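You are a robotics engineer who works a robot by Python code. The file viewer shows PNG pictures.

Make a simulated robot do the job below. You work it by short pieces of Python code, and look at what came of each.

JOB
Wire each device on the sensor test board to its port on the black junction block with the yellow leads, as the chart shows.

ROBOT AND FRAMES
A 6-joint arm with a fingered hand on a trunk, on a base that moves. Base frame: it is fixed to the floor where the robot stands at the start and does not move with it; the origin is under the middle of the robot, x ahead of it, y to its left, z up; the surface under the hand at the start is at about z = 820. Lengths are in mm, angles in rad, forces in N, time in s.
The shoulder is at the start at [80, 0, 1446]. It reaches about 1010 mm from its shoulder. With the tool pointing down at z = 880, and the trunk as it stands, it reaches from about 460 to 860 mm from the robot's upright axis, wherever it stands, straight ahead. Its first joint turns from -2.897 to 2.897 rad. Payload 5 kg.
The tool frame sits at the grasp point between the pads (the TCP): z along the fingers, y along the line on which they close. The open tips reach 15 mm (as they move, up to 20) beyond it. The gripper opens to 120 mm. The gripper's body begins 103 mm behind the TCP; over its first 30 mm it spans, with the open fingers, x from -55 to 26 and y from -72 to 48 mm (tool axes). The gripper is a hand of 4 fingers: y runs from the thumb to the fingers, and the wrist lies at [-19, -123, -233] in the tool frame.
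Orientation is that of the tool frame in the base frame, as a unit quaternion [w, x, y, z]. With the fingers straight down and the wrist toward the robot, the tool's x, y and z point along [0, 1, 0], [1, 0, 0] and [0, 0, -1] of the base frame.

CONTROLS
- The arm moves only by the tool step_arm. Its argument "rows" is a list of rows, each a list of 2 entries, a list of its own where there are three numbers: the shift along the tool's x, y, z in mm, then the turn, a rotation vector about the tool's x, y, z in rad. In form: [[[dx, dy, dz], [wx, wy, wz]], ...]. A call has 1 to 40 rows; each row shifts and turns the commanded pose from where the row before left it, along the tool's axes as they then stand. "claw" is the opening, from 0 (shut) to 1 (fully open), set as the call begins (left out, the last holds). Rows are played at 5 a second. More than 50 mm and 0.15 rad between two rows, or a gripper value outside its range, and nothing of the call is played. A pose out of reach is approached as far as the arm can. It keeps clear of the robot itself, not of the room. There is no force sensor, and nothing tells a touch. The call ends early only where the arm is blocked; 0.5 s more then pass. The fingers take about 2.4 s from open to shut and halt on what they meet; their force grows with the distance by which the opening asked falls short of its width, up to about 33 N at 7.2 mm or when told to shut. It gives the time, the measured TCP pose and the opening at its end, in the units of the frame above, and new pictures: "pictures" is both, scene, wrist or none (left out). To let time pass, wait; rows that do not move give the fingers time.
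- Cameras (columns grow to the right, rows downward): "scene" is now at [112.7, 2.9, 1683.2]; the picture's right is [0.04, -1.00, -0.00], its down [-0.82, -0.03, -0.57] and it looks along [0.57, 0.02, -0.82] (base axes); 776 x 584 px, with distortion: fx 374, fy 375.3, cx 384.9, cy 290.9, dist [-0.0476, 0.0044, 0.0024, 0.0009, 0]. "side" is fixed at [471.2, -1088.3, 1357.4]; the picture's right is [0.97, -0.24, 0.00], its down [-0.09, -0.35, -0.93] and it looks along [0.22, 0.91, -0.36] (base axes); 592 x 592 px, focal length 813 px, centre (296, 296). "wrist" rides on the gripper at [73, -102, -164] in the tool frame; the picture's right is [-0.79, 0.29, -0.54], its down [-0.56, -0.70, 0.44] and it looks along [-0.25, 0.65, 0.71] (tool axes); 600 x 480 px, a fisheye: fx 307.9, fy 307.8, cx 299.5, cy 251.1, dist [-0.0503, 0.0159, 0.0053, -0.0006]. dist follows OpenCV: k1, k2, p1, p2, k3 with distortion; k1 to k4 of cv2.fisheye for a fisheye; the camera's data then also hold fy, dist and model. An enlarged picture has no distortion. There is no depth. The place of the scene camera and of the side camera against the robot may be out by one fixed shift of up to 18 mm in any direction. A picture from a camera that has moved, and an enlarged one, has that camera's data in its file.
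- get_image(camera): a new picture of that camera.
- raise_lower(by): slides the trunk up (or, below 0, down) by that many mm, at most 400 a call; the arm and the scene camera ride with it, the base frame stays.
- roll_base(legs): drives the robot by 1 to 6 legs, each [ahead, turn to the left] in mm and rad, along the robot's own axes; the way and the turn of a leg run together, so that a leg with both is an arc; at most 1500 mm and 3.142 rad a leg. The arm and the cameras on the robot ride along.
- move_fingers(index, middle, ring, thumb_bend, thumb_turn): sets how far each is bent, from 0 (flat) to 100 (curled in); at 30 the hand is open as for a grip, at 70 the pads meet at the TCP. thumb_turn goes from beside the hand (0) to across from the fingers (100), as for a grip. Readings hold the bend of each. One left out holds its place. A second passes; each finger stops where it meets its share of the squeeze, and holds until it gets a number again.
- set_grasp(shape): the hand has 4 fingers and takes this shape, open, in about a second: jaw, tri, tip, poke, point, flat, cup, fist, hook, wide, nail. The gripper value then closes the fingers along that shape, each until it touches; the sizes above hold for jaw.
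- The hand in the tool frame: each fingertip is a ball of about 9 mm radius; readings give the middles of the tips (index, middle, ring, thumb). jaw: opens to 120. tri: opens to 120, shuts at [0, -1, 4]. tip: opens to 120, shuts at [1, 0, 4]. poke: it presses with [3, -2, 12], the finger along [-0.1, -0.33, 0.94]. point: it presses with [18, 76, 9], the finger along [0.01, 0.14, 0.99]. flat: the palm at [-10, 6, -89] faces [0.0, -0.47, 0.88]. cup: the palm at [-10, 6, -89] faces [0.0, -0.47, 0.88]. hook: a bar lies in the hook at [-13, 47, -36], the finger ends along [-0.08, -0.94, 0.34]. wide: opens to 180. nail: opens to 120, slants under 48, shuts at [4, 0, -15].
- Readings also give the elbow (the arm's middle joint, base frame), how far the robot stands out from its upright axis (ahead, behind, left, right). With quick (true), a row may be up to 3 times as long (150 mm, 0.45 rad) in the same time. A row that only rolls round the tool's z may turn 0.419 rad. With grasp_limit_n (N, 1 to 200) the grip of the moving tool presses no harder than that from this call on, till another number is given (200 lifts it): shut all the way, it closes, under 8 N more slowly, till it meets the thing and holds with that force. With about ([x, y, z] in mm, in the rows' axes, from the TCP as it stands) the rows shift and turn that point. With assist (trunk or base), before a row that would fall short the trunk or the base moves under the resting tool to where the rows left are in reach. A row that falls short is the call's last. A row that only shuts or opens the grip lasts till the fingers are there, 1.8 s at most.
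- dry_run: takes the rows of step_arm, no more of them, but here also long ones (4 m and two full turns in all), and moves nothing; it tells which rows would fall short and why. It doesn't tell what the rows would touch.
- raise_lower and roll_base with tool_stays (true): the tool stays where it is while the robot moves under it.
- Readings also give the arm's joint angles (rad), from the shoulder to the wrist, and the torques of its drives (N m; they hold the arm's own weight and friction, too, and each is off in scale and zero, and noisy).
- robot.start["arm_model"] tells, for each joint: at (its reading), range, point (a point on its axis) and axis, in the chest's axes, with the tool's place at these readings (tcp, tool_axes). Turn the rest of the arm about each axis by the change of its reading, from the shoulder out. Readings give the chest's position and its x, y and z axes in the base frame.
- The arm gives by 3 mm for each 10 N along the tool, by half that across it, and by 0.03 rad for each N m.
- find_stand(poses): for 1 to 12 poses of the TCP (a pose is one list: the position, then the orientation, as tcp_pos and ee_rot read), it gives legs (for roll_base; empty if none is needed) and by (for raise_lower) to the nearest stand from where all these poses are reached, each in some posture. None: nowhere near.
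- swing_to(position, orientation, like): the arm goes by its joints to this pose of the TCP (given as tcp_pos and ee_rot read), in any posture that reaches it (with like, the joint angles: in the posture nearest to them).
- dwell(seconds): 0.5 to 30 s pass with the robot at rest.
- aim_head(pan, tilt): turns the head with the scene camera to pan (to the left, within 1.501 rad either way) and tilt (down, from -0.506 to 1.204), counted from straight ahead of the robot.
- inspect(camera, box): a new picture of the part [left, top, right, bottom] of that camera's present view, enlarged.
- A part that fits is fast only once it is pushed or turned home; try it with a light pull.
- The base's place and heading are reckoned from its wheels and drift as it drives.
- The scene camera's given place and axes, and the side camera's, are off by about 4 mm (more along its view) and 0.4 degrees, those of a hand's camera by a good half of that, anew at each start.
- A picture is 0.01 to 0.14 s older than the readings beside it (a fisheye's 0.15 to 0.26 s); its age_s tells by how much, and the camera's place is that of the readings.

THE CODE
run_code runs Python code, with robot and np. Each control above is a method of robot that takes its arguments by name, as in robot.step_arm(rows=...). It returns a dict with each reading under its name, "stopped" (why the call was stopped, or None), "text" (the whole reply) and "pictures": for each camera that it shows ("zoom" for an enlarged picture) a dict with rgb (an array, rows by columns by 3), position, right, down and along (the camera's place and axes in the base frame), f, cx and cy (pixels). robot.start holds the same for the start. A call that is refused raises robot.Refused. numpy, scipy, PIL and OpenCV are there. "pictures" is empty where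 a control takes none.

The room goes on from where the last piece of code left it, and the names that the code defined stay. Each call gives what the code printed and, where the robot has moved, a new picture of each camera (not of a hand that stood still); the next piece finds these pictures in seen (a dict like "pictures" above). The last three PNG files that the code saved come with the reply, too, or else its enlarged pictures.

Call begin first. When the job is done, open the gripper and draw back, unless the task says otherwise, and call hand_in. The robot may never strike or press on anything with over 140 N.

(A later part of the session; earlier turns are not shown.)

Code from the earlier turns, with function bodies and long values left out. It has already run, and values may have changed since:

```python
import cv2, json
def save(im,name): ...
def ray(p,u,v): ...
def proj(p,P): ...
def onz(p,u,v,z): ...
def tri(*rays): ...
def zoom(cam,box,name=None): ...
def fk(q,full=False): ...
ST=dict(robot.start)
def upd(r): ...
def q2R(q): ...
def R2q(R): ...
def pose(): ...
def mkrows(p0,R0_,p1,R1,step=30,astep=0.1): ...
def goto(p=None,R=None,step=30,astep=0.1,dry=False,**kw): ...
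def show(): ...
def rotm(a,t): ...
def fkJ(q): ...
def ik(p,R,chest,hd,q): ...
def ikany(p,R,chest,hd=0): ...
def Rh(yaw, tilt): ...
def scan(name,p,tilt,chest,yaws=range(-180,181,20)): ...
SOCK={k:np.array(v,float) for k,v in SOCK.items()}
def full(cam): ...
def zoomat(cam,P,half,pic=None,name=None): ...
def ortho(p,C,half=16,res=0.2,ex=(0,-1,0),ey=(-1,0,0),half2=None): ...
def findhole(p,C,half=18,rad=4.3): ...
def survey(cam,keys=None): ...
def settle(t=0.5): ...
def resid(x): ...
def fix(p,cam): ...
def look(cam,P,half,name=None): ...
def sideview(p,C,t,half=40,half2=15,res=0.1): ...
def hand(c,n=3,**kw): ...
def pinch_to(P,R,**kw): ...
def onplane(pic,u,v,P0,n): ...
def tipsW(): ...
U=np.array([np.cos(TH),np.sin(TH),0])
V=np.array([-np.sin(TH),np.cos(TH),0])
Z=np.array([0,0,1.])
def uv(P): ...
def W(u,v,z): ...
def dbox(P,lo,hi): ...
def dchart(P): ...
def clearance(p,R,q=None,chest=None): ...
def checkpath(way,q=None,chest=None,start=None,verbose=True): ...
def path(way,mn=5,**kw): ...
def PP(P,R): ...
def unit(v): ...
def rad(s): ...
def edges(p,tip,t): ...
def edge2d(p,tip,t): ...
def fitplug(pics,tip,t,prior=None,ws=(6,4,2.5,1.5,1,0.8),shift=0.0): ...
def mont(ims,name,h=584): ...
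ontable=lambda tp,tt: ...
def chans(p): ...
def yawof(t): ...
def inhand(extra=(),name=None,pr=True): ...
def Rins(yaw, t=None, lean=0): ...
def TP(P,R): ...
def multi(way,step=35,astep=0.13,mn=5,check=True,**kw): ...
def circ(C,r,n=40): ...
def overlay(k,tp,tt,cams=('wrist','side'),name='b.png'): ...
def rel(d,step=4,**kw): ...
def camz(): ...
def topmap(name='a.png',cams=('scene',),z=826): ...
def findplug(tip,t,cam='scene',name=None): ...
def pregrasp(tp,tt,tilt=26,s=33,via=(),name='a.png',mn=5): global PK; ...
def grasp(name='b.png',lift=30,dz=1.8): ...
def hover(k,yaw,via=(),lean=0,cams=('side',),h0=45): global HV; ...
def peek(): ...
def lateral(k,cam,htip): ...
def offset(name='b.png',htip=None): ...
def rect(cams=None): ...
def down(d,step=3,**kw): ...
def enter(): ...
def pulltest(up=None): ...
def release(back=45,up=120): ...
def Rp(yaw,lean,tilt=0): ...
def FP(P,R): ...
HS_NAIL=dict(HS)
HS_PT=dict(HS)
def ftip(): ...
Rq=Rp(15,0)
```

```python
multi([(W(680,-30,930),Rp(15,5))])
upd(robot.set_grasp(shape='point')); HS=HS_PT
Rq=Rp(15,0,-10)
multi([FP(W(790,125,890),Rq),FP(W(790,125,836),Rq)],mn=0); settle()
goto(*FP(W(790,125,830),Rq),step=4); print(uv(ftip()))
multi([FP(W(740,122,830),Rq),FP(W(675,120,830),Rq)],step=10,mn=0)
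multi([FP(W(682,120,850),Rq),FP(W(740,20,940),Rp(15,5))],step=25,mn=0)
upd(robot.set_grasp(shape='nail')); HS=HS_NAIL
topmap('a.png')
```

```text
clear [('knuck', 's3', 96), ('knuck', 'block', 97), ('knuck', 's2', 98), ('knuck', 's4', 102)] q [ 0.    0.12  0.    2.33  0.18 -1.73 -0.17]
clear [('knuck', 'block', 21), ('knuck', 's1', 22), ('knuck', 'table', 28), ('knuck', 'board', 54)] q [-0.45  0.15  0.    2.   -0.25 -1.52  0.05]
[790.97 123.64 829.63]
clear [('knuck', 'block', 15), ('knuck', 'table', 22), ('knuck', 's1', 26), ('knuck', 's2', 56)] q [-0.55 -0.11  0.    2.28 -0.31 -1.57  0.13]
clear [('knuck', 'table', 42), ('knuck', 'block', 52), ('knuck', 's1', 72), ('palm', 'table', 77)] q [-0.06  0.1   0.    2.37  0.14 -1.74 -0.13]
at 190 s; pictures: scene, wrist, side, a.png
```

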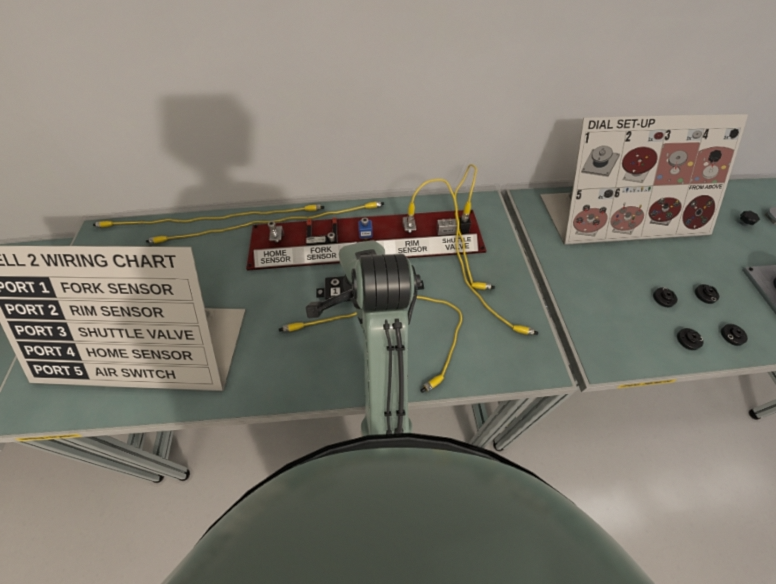

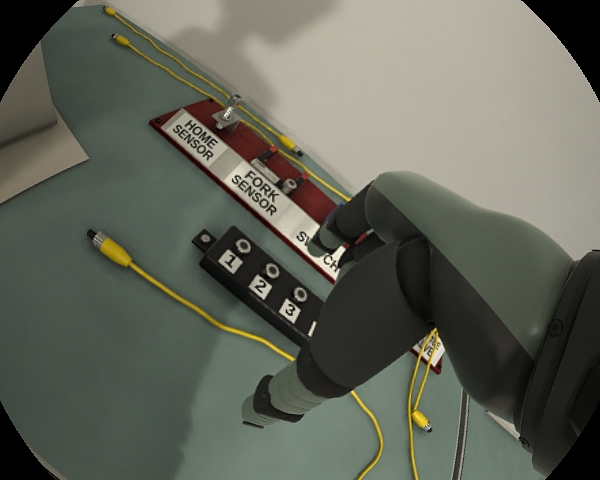

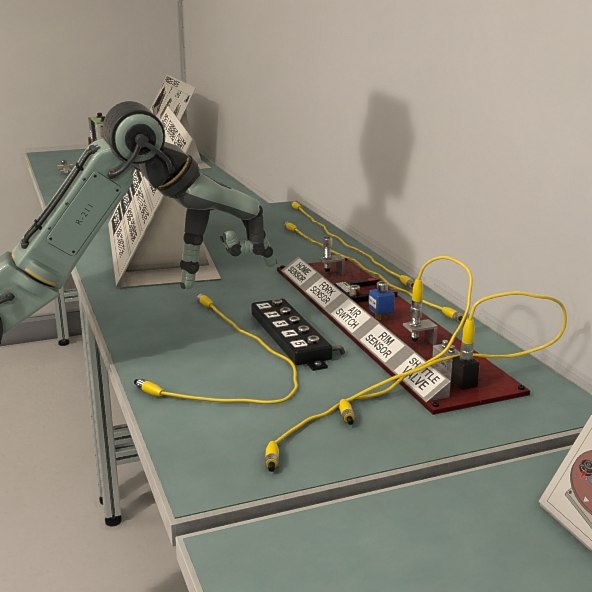

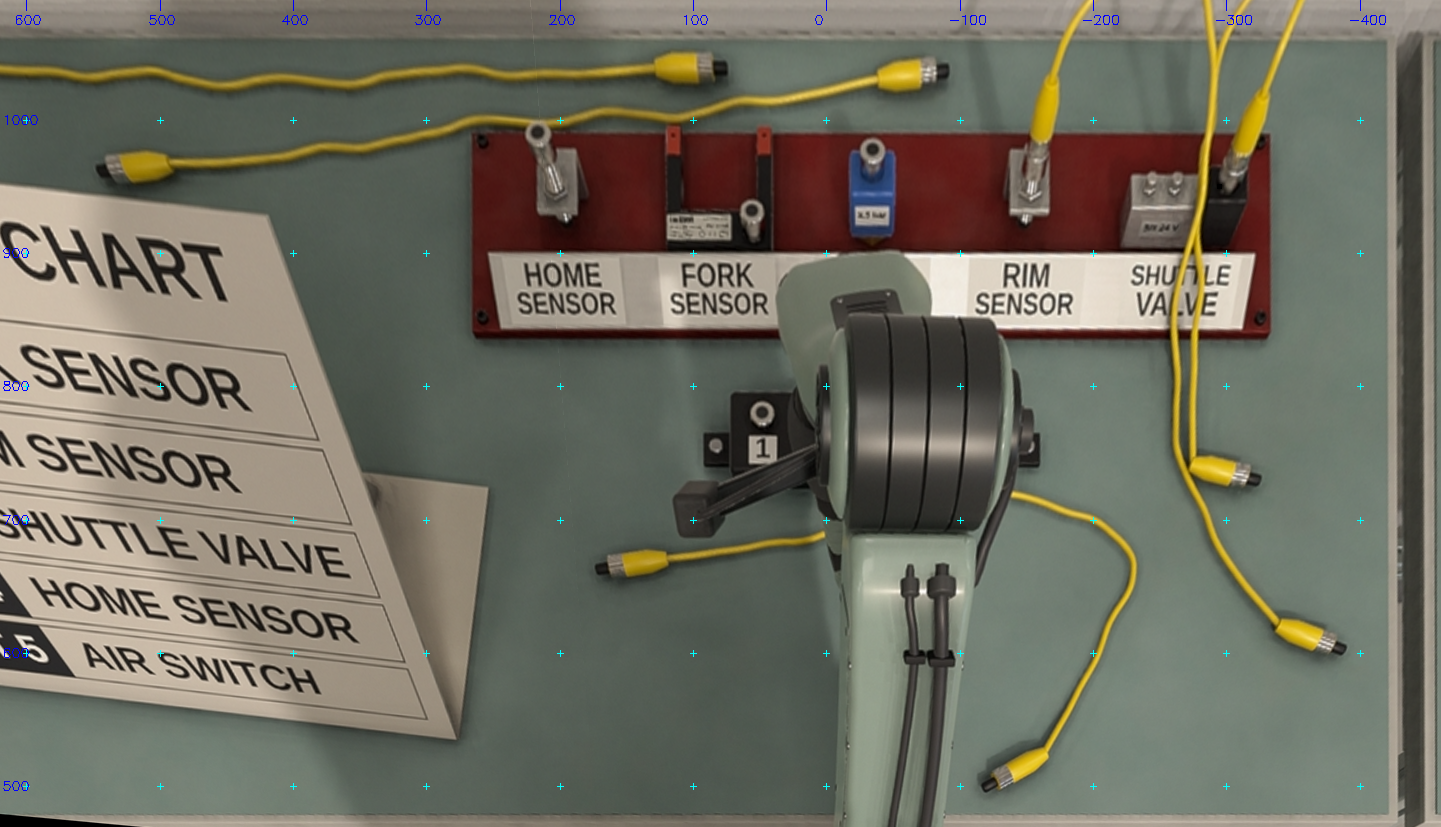

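```python
tp,tt,_=findplug(W(662,172,827.8),V-0.12*U)
pregrasp(tp,tt,tilt=29); grasp()
```

```text
plug scene tip uv [661.77 172.34 827.8 ] yaw 16.3 [77]
clear [('knuck', 'table', 10), ('knuck', 'block', 20), ('palm', 'block', 32), ('palm', 's1', 45)] q [-0.19 -0.01  0.    2.04  0.47 -1.37  0.14]
plug wrist tip uv [660.81 175.   827.8 ] yaw 16.2 [65]
down: tips z 830.2 830.7 [[4.5, 23.7, -15.3], [-11.2, -3.9, -54.5], [-32.6, -9.5, -64.9], [3.1, -23.4, -16.7]] [-0.19, 11.61, -0.9, 8.02, 0.76, 0.68, 0.06]
shut: tips z 829.4 830.5 9.3
inhand tip [31.42 -5.63 -0.08] tilt xz 26.9 xy -4.4 s 30.9 t [-0.35  0.94  0.04] [48] open 9.3
inhand tip [30.57 -6.37 -0.02] tilt xz 27.0 xy -3.8 s 30.3 t [-0.34  0.94  0.03] [48] open 8.3
at 199 s; pictures: scene, wrist, side, a.png, b.png
```

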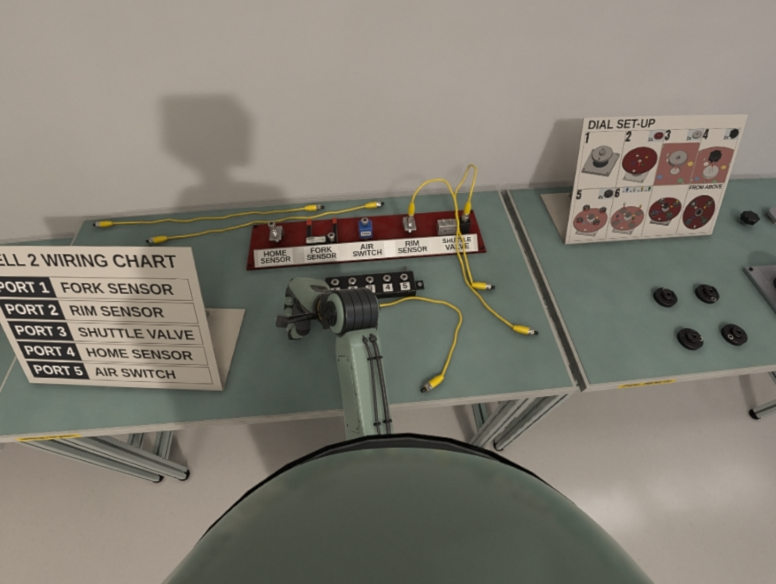

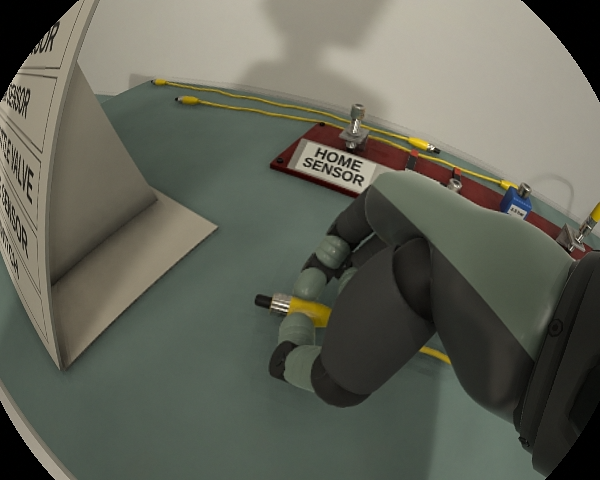

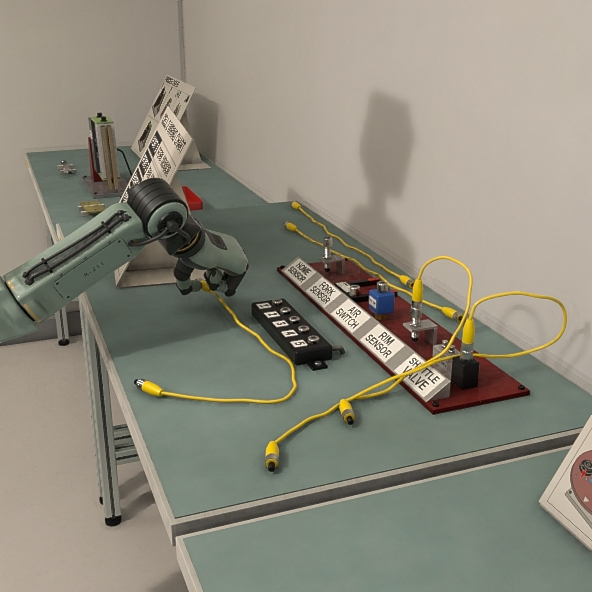

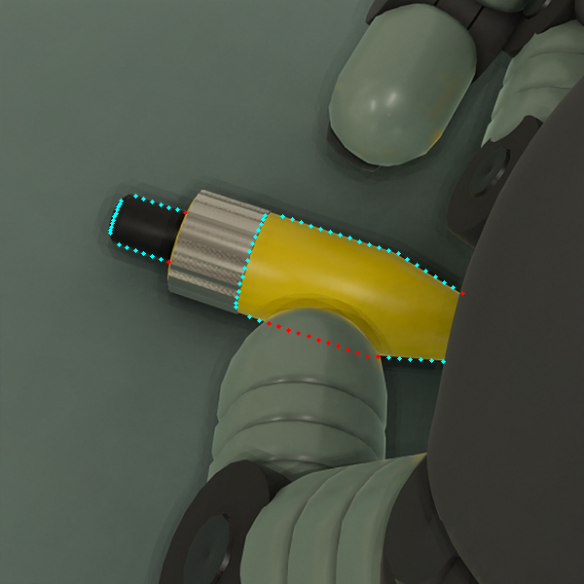

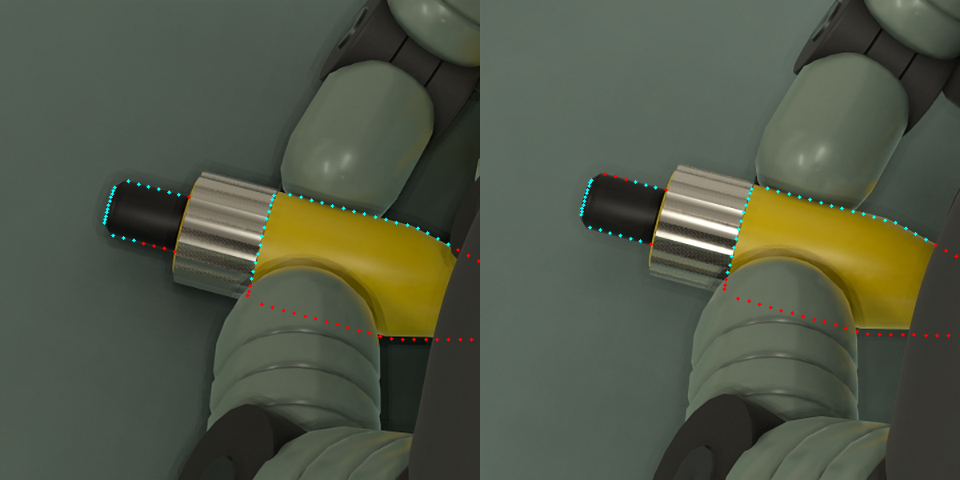

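```python
hover('air',68,via=[PP(W(780,110,990),Rh(45,-10)),PP(W(880,10,1020),Rh(62,-50))])
o=offset('c.png')
```

```text
clear [('knuck', 'block', 35), ('knuck', 'sair', 42), ('knuck', 'table', 43), ('knuck', 'airb', 48)] q [-0.07  0.29  0.    1.7   0.36 -0.77 -1.58]
inhand tip [32.01 -4.44 -0.73] tilt xz 24.4 xy -0.8 s 31.1 t [-0.    0.06 -1.  ] [49, 51] open 6.5
off [-2.34  0.15 14.98]
clear [('knuck', 'sair', 37), ('knuck', 'airb', 42), ('cam', 'block', 54), ('cam', 's3', 59)] q [-0.09  0.29  0.    1.69  0.32 -0.76 -1.6 ]
inhand tip [31.35 -5.44 -0.31] tilt xz 24.4 xy -0.6 s 30.7 t [ 0.    0.01 -1.  ] [47, 48] open 6.5
off [-0.23 -1.93  1.72] cam [713.72 -40.39 917.96] [-0.06, 21.38, -0.34, 9.7, 0.68, 1.77, 0.16]
lateral [0.5  1.95] offset [ 1.96 -0.2 ] h 1.7
at 204 s; pictures: scene, wrist, side, a.png, b.png, c.png
```

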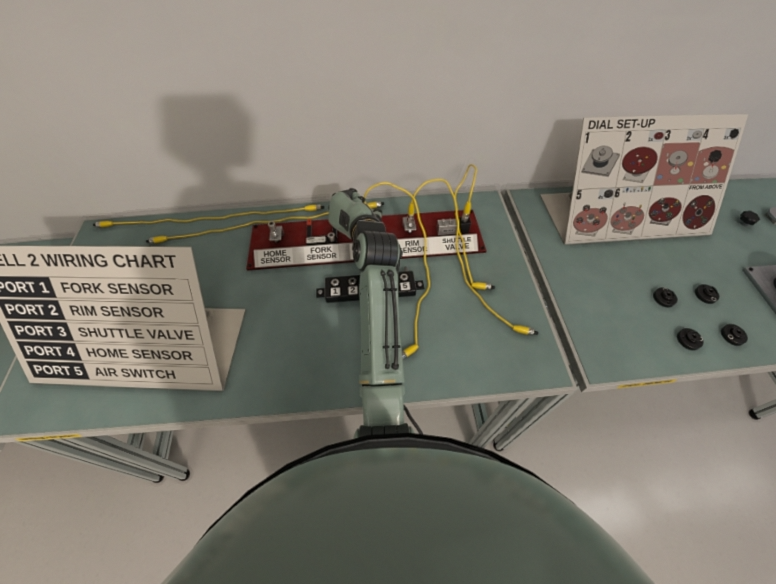

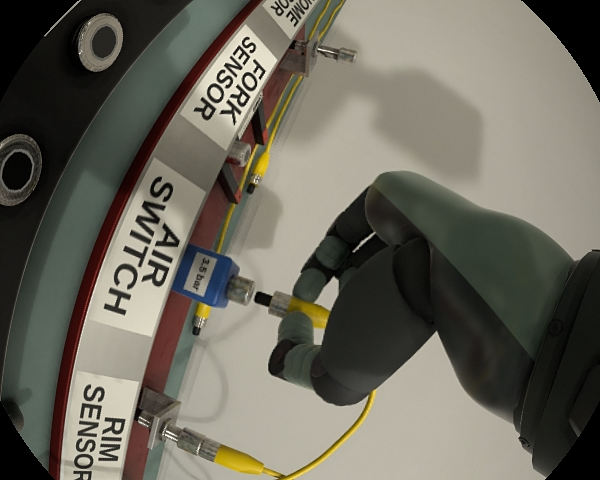

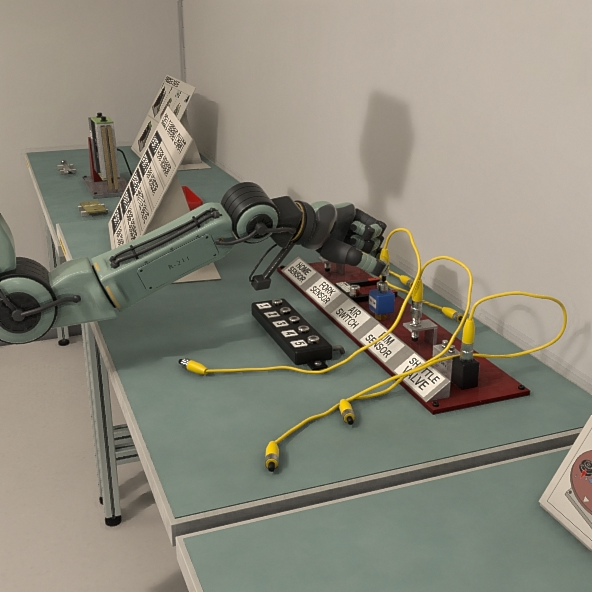

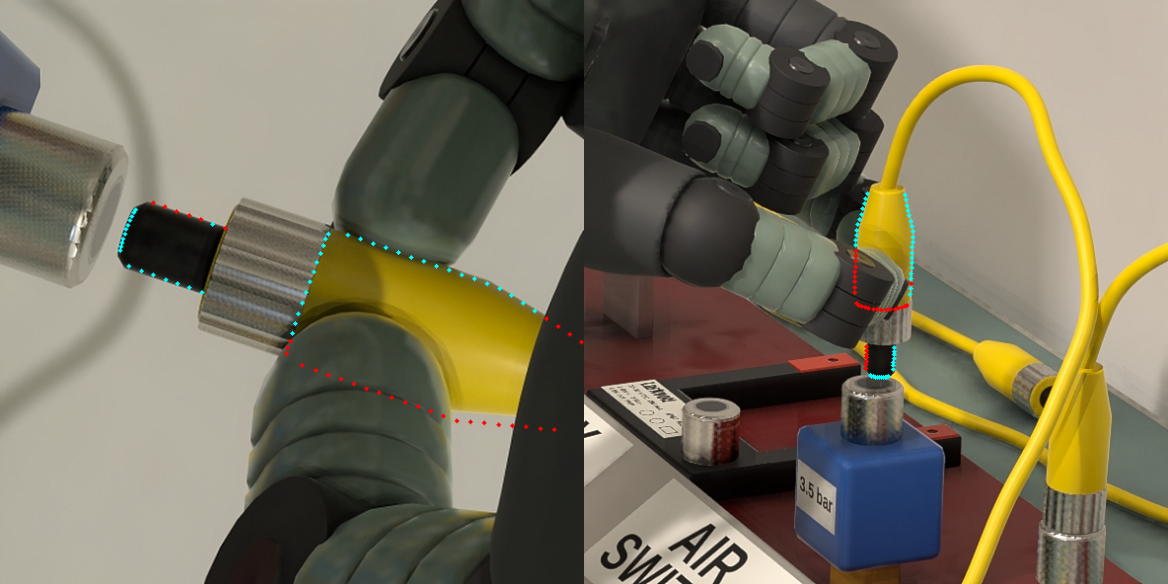

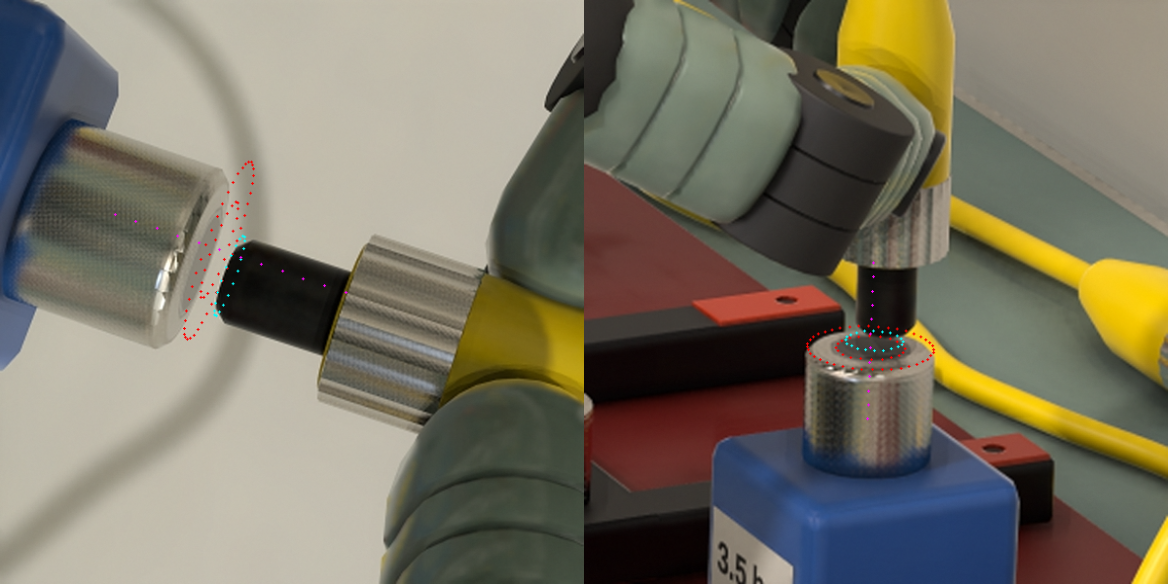

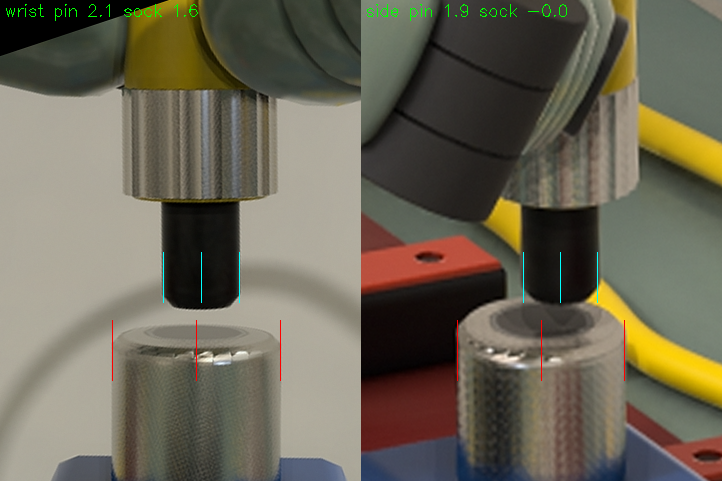

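```python
def align(n=3,tol=0.55,name='c.png'):
    for i in range(n):
        if np.linalg.norm(HV['o'])<tol: return True
        if np.linalg.norm(HV['o'])>5: return False
        rel(-HV['o']); settle(); offset(name,htip=HV['h'])
    return np.linalg.norm(HV['o'])<tol+0.25
def push(name='a.png'):
    ims=enter()
    if HV['tq'][3]-ST['joint torques'][3]>4.0: print('blocked?'); mont(ims,name,401); return
    ims+=down(6,claw=0.0,grasp_limit_n=22); ims+=down(6); ims+=down(4,step=2); mont(ims,name,401)
HV['h']=3.3
if align(): push()
```

```text
lateral [-0.65  0.53] offset [0.82 0.76] h 3.3
lateral [0.2  0.15] offset [ 0.09 -0.18] h 3.3
tq0 21.02 9.74
cmd 8 moved [ 1.2  0.7 -7.3] tq 18.37 7.86 camz 912
cmd 14 moved [  1.3   0.1 -10.4] tq 14.5 5.18 camz 908
cmd 20 moved [ -0.1   1.1 -13.7] tq 10.58 2.21 camz 904
cmd 24 moved [  0.1   1.1 -16.6] tq 10.52 1.66 camz 902
at 211 s; pictures: scene, wrist, side, c.png
```

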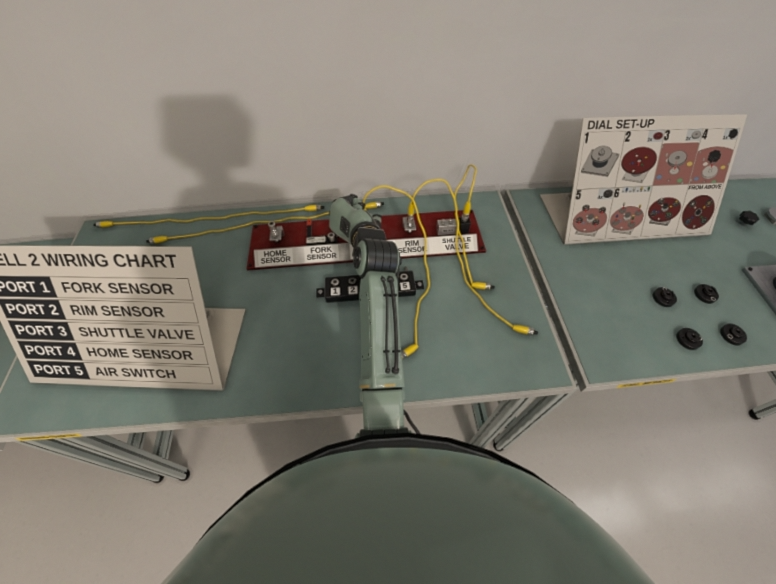

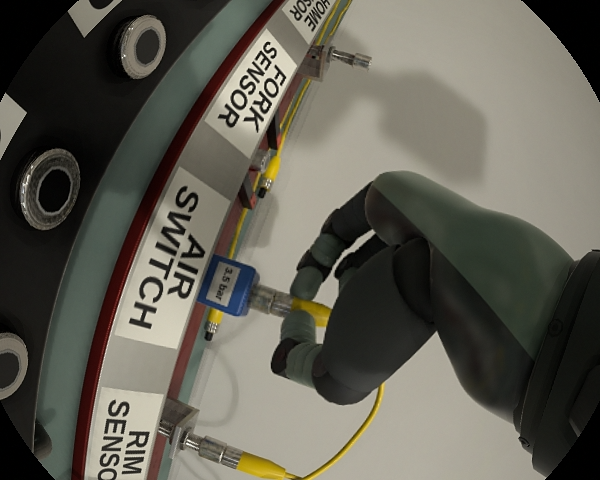

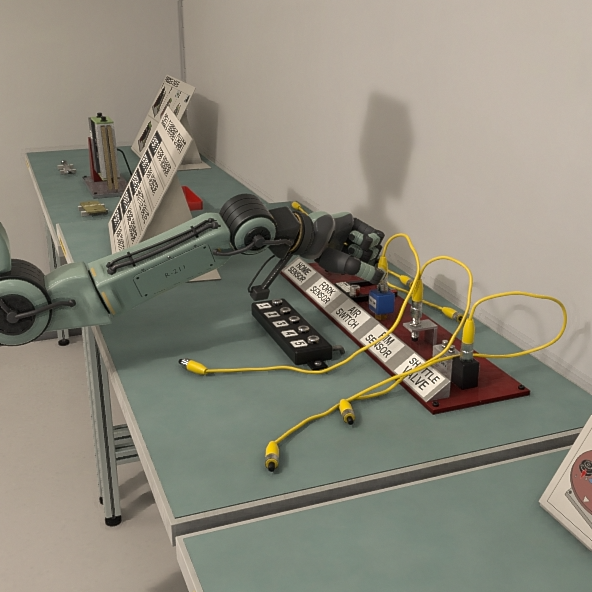

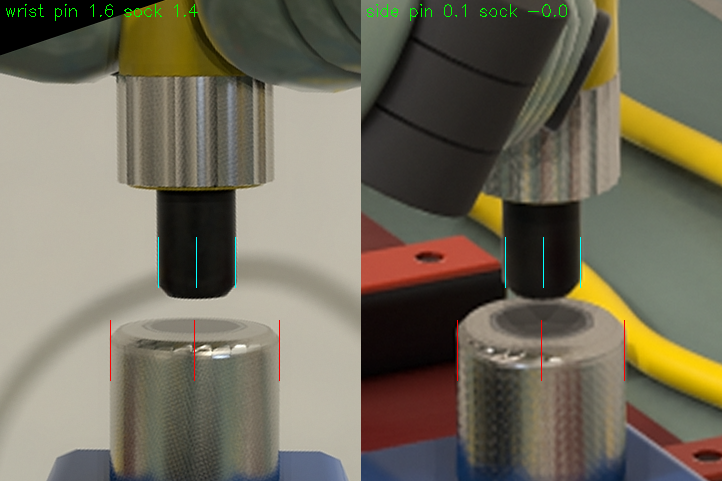

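```python
ims=rect(); ims+=pulltest(); mont(ims,'a.png',401)
```

```text
cmd 14 moved [  0.1   0.  -15.1] tq 19.46 9.04 camz 905
at 213 s; pictures: scene, wrist, side, a.png
```

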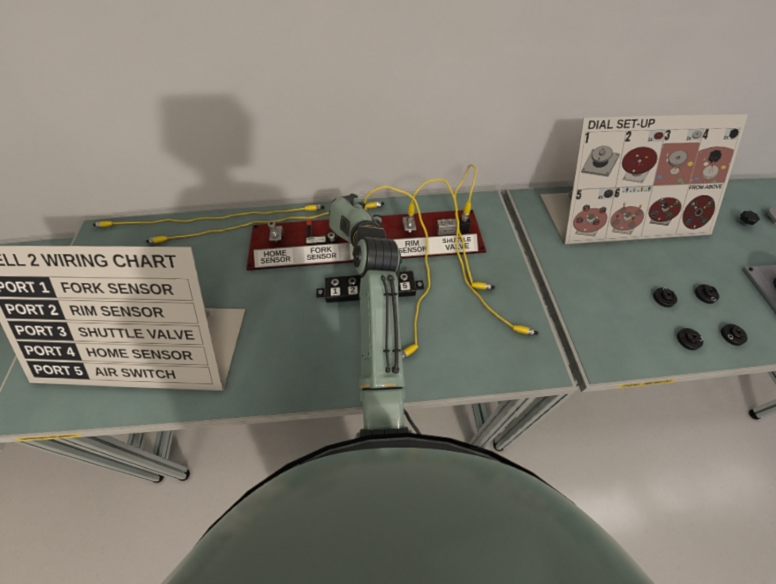

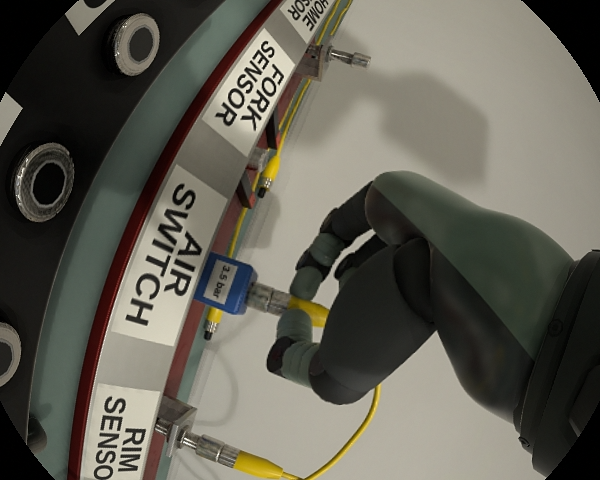

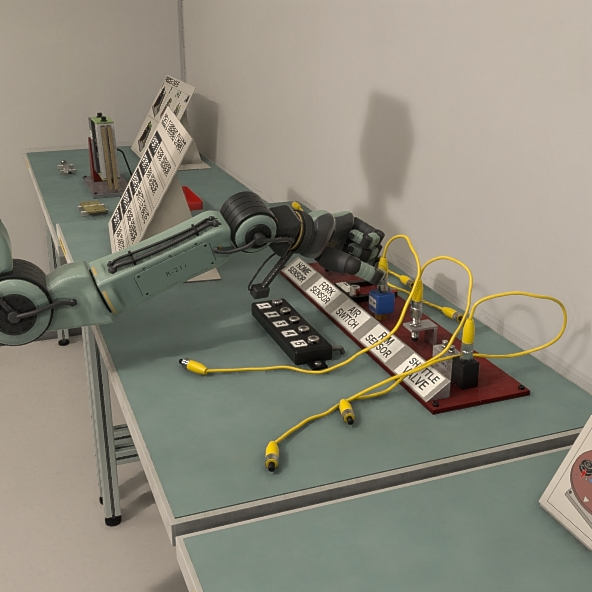

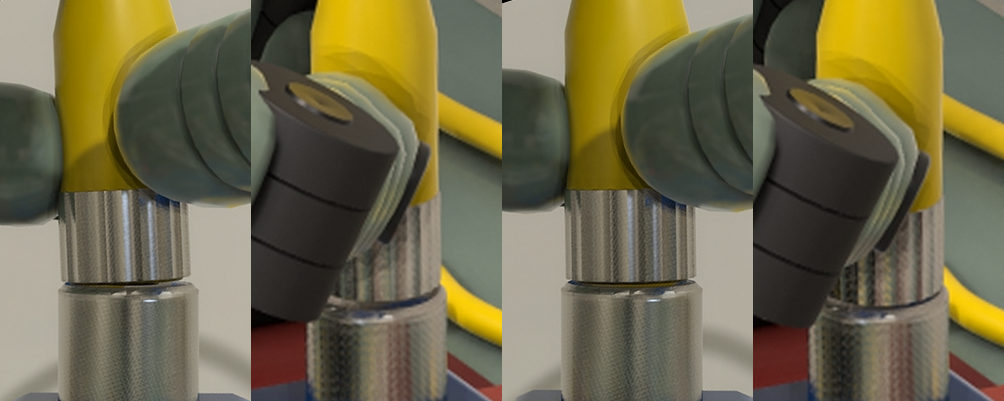

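```python
ims=down(-4); mont(ims,'b.png',401); rel([0,0,-1.5])
release()
multi([(W(800,100,1000),Rp(35,15))])
upd(robot.set_grasp(shape='point')); HS=HS_PT; settle()
zw=look('wrist',W(1065,330,820),90,'a.png'); zs=look('side',W(1065,330,820),70,'c.png')
```

```text
cmd 10 moved [  1.6  -0.2 -13.3] tq 24.37 12.78 camz 906
clear [('knuck', 'sair', 51), ('knuck', 'airb', 82), ('palm', 'sair', 86), ('knuck', 'sfork', 93)] q [-0.15  0.3   0.    2.1   0.17 -1.16 -1.41]
clear [('fore', 'table', 92), ('knuck', 'sair', 128), ('knuck', 's1', 147), ('knuck', 'block', 151)] q [-0.18  0.4   0.    2.04  0.34 -1.58 -0.27]
at 225 s; pictures: scene, wrist, side, b.png, a.png, c.png
```

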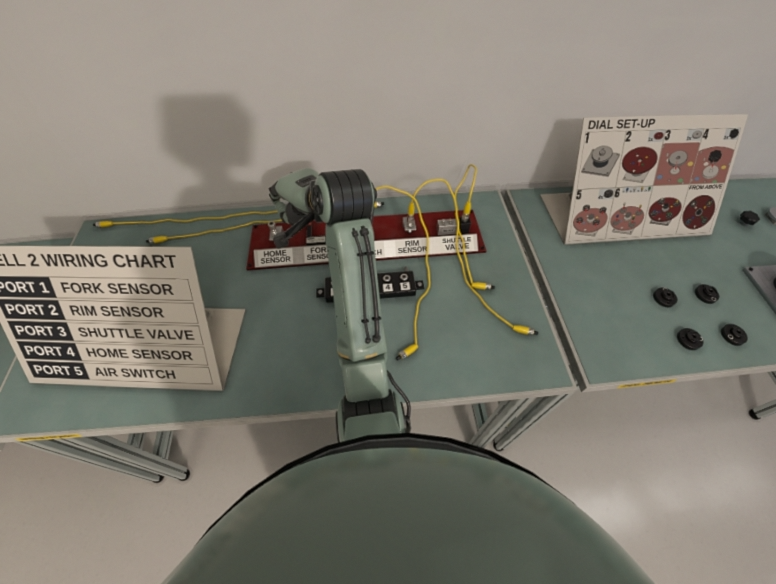

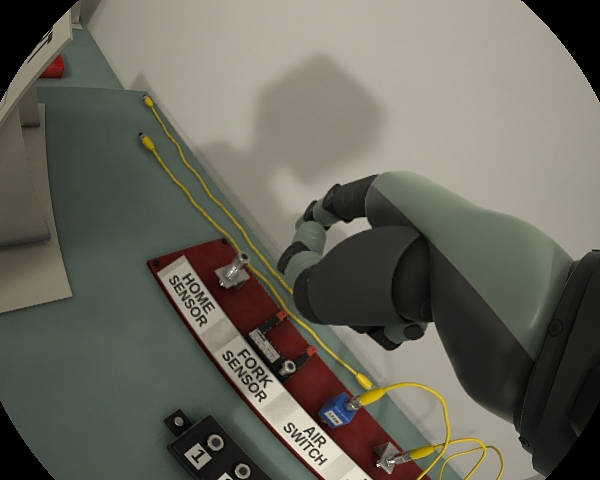

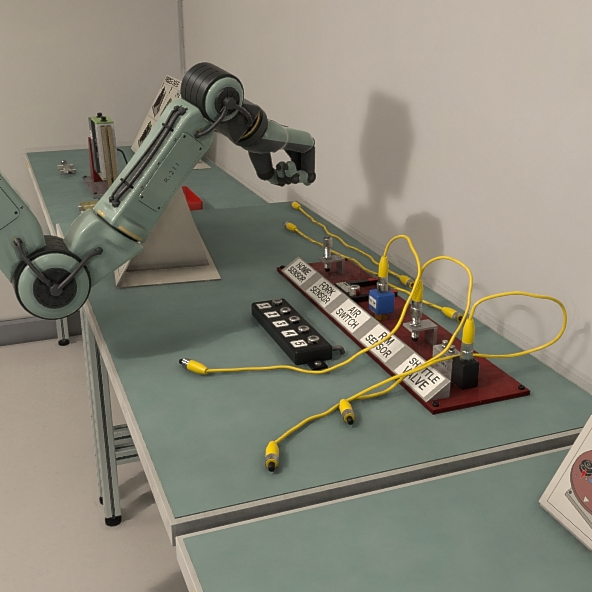

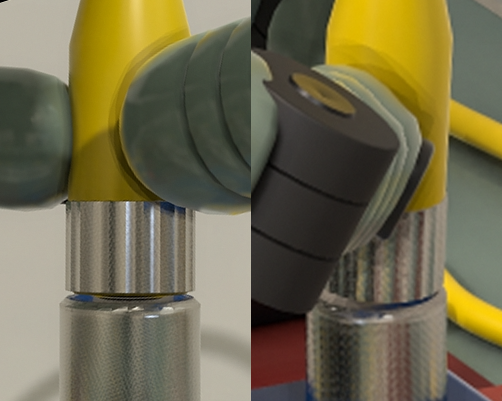

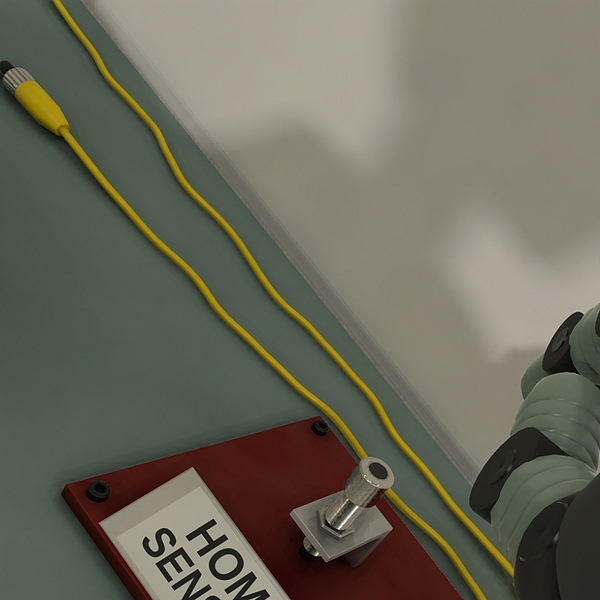

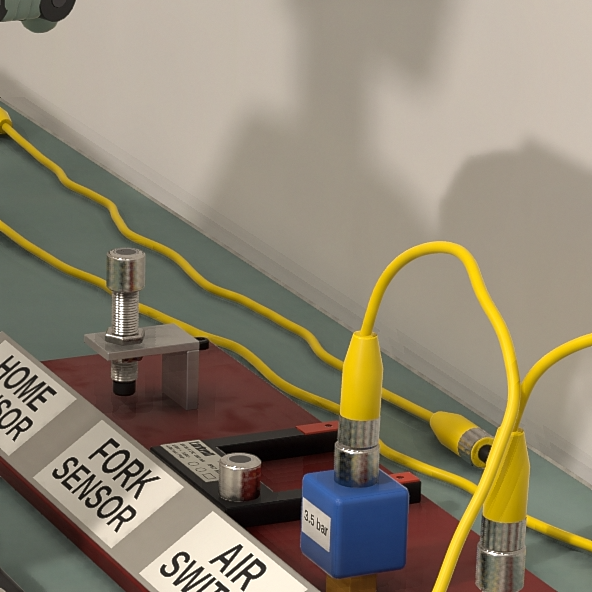

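```python
def gaps(keys,name='a.png',cam='side'):
    ims=[]; pic=fix(full(cam),cam)
    for k in keys:
        z=fix(zoomat(cam,SOCK[k]+[0,0,15],30,pic),cam); d=SOCK[k]-z['position']; d[2]=0; r=np.cross(unit(d),Z)
        im=ortho(z,SOCK[k]+[0,0,17],14,0.15,r,-Z,32)[0].copy()
        tp,tt,info,_=fitplug([z],SOCK[k]-[0,0,11],-Z,lambda tp,tt:[(tp[0]-SOCK[k][0])/0.3,(tp[1]-SOCK[k][1])/0.3,tt[0]/0.03,tt[1]/0.03],ws=(3,2,1.2,0.8))
        cv2.putText(im,f'{k} {SOCK[k][2]-tp[2]:.1f}',(3,15),0,0.55,(0,255,0),1); ims.append(im); print(k,'depth %.1f'%(SOCK[k][2]-tp[2]),info,end='; ')
    print(); mont(ims,name,428)
gaps(['air','rim','shut'])
print([uv(onz(zw,*a,822.3)).round() for a in[(155,240),(200,285),(230,320),(300,390)]],[uv(onz(zw,*a,822.3)).round() for a in[(185,185),(235,238),(283,305),(370,400)]])
print('edge',[uv(onz(zw,*a,820)).round() for a in[(100,35),(250,215),(400,400)]])
for yaw in (37,47,57):
  for ln in (0,8):
    Rq=Rp(yaw,ln); print(yaw,ln,end=' ')
    checkpath([FP(W(1003,345,900),Rq),FP(W(1003,345,829),Rq),FP(W(840,315,829),Rq),FP(W(780,230,829),Rq),FP(W(690,160,829),Rq)])
```

```text
air depth 10.2 [40]; rim depth 10.8 [40]; shut depth 10.8 [47]; 
[array([977., 411., 822.]), array([984., 374., 822.]), array([986., 346., 822.]), array([996., 290., 822.])] [array([1030.,  458.,  822.]), array([1036.,  411.,  822.]), array([1032.,  353.,  822.]), array([1041.,  272.,  822.])]
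edge [array([1063.,  611.,  820.]), array([1067.,  434.,  820.]), array([1068.,  267.,  820.])]
37 0 clear [('cam', 'chart', -43), ('camarm', 'chart', -11), ('knuck', 'wedge', 3), ('palm', 'chart', 10)] q [-0.29 -0.03  0.    2.18  0.21 -1.53 -0.3 ]
37 8 clear [('cam', 'chart', -36), ('camarm', 'chart', -9), ('knuck', 'wedge', -3), ('palm', 'chart', 8)] q [-0.25 -0.13  0.    2.18  0.28 -1.32 -0.36]
47 0 clear [('cam', 'chart', -16), ('knuck', 'wedge', 3), ('camarm', 'chart', 18), ('knuck', 'board', 19)] q [-0.21  0.02  0.    2.12  0.35 -1.59 -0.51]
47 8 clear [('cam', 'chart', -8), ('knuck', 'wedge', -3), ('palm', 'wedge', 8), ('knuck', 'board', 13)] q [-0.16 -0.07  0.    2.12  0.46 -1.41 -0.59]
57 0 IK FAIL toward [927.34 392.99 828.8 ] 0.3333333333333333 [-0.4   1.11  0.    0.46  0.4  -1.05 -0.71]
57 8 IK FAIL toward [927.75 393.63 818.32] 1.0 [-0.38  1.    0.    0.47  0.57 -0.87 -0.86]
at 225 s; pictures: a.png
```

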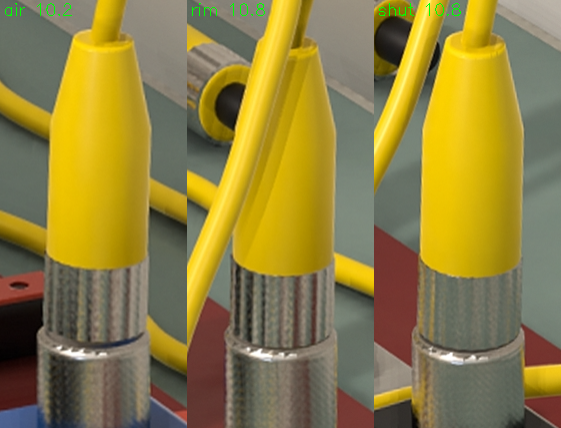

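```python
for y1,y2,y3,tl in [(42,55,68,0),(42,58,72,-4),(42,60,80,-6),(42,62,85,-8)]:
    way=[FP(W(1006,350,900),Rp(y1,0,tl)),FP(W(1006,350,829),Rp(y1,0,tl)),FP(W(920,335,829),Rp(y2,0,tl)),FP(W(830,310,829),Rp(y3,0,tl)),FP(W(780,220,829),Rp(y3-10,0,tl)),FP(W(690,160,829),Rp(45,0,tl))]
    checkpath(way)
```

```text
clear [('knuck', 'wedge', 3), ('knuck', 'board', 19), ('knuck', 'home', 20), ('knuck', 'table', 21)] q [-0.22  0.01  0.    2.13  0.33 -1.58 -0.47]
clear [('knuck', 'wedge', 6), ('knuck', 'board', 21), ('knuck', 'table', 21), ('knuck', 'home', 21)] q [-0.26 -0.01  0.    2.16  0.26 -1.55 -0.47]
clear [('knuck', 'wedge', 8), ('knuck', 'home', 21), ('knuck', 'table', 21), ('knuck', 'board', 22)] q [-0.29 -0.02  0.    2.17  0.22 -1.54 -0.48]
clear [('knuck', 'wedge', 8), ('knuck', 'table', 21), ('knuck', 'home', 21), ('knuck', 'board', 23)] q [-0.31 -0.02  0.    2.18  0.18 -1.52 -0.48]
at 225 s; pictures: none, as the robot has not moved
```

```python
y1,y2,y3,tl=42,60,78,-6
R1=Rp(y1,0,tl)
multi([FP(W(930,280,990),R1),FP(W(1008,350,900),R1),FP(W(1008,350,840),R1)],step=25); settle(); print(uv(ftip()))
goto(*FP(W(1008,350,828.6),R1),step=4); settle(); print(uv(ftip()),ST['joint torques']); show()
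z=look('side',W(1008,350,830),45,'a.png')
```

```text
clear [('fore', 'chart', 31), ('knuck', 'table', 32), ('knuck', 'board', 44), ('palm', 'wedge', 47)] q [-0.5   0.94  0.    0.66  0.07 -0.94 -0.3 ]
[1008.91  347.51  839.32]
[1009.34  347.44  826.53] [-0.18, 32.52, -0.66, 9.92, 0.47, 1.29, 0.08]
t 231.0 tcp [914.7 406.5 829.4] z [ 0.06 -0.08 -0.99] y [ 0.74  0.67 -0.01] open 0.0 bend [28.0, 100.0, 100.0, 99.0, 86.0] 
 q [-0.496, 0.948, 0.0, 0.602, 0.082, -0.908, -0.304] tips [[17.4, 74.9, 0.7], [-12.5, -8.8, -67.2], [-33.4, -12.4, -73.4], [22.3, 35.7, -32.7]] 
 base [131.2, 1.8, -0.004] chest [130.6, 0.8, 1316.9] elbow [519.3, 167.8, 1109.3]
at 231 s; pictures: scene, wrist, side, a.png
```

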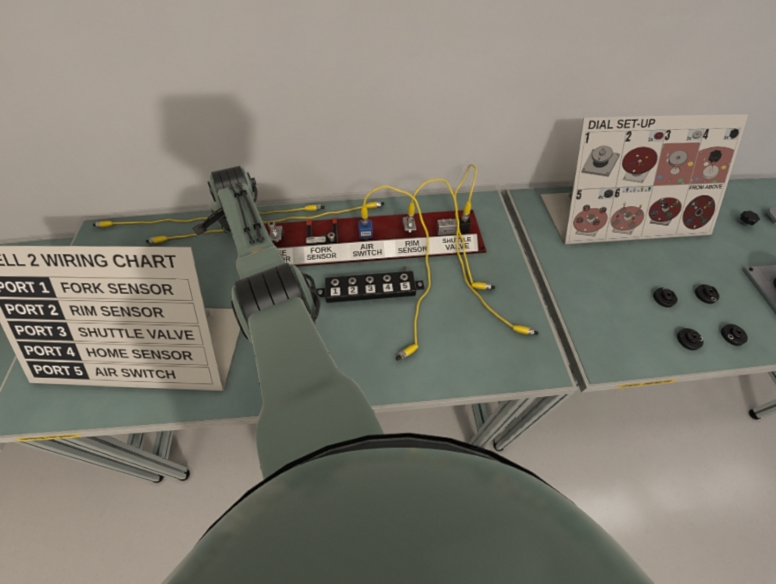

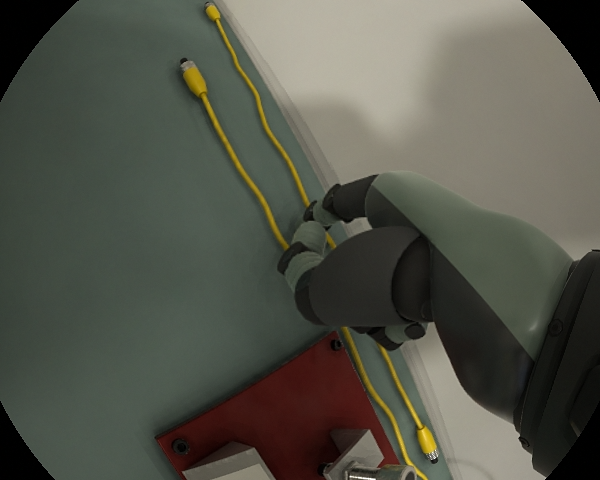

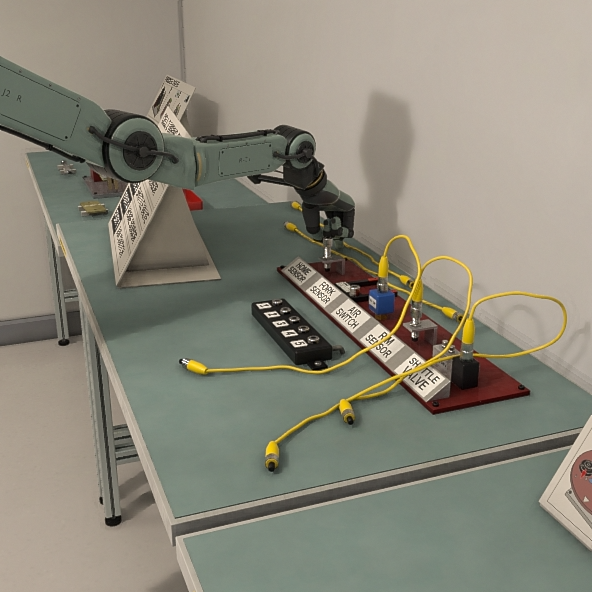

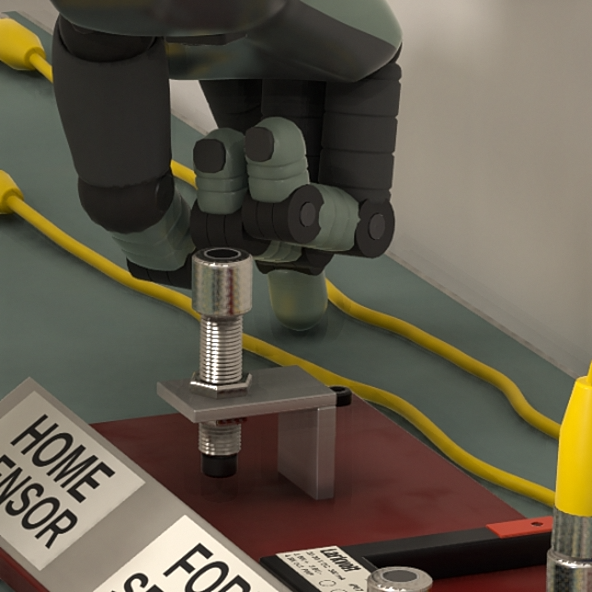

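```python
zf=ftip()[2]+0.5
multi([FP(W(920,338,zf),Rp(y2,0,tl)),FP(W(830,312,zf),Rp(y3,0,tl))],step=9,astep=0.04,mn=2); settle(); print(uv(ftip()),ST['joint torques'])
topmap('a.png')
```

```text
clear [('knuck', 'wedge', 6), ('knuck', 'table', 19), ('knuck', 'board', 20), ('knuck', 'home', 23)] q [-0.38  0.57  0.    1.31  0.48 -1.43 -0.98]
[830.79 311.02 828.61] [-0.66, 21.91, -0.47, 7.22, 1.18, -0.3, 0.04]
at 235 s; pictures: scene, wrist, side, a.png
```

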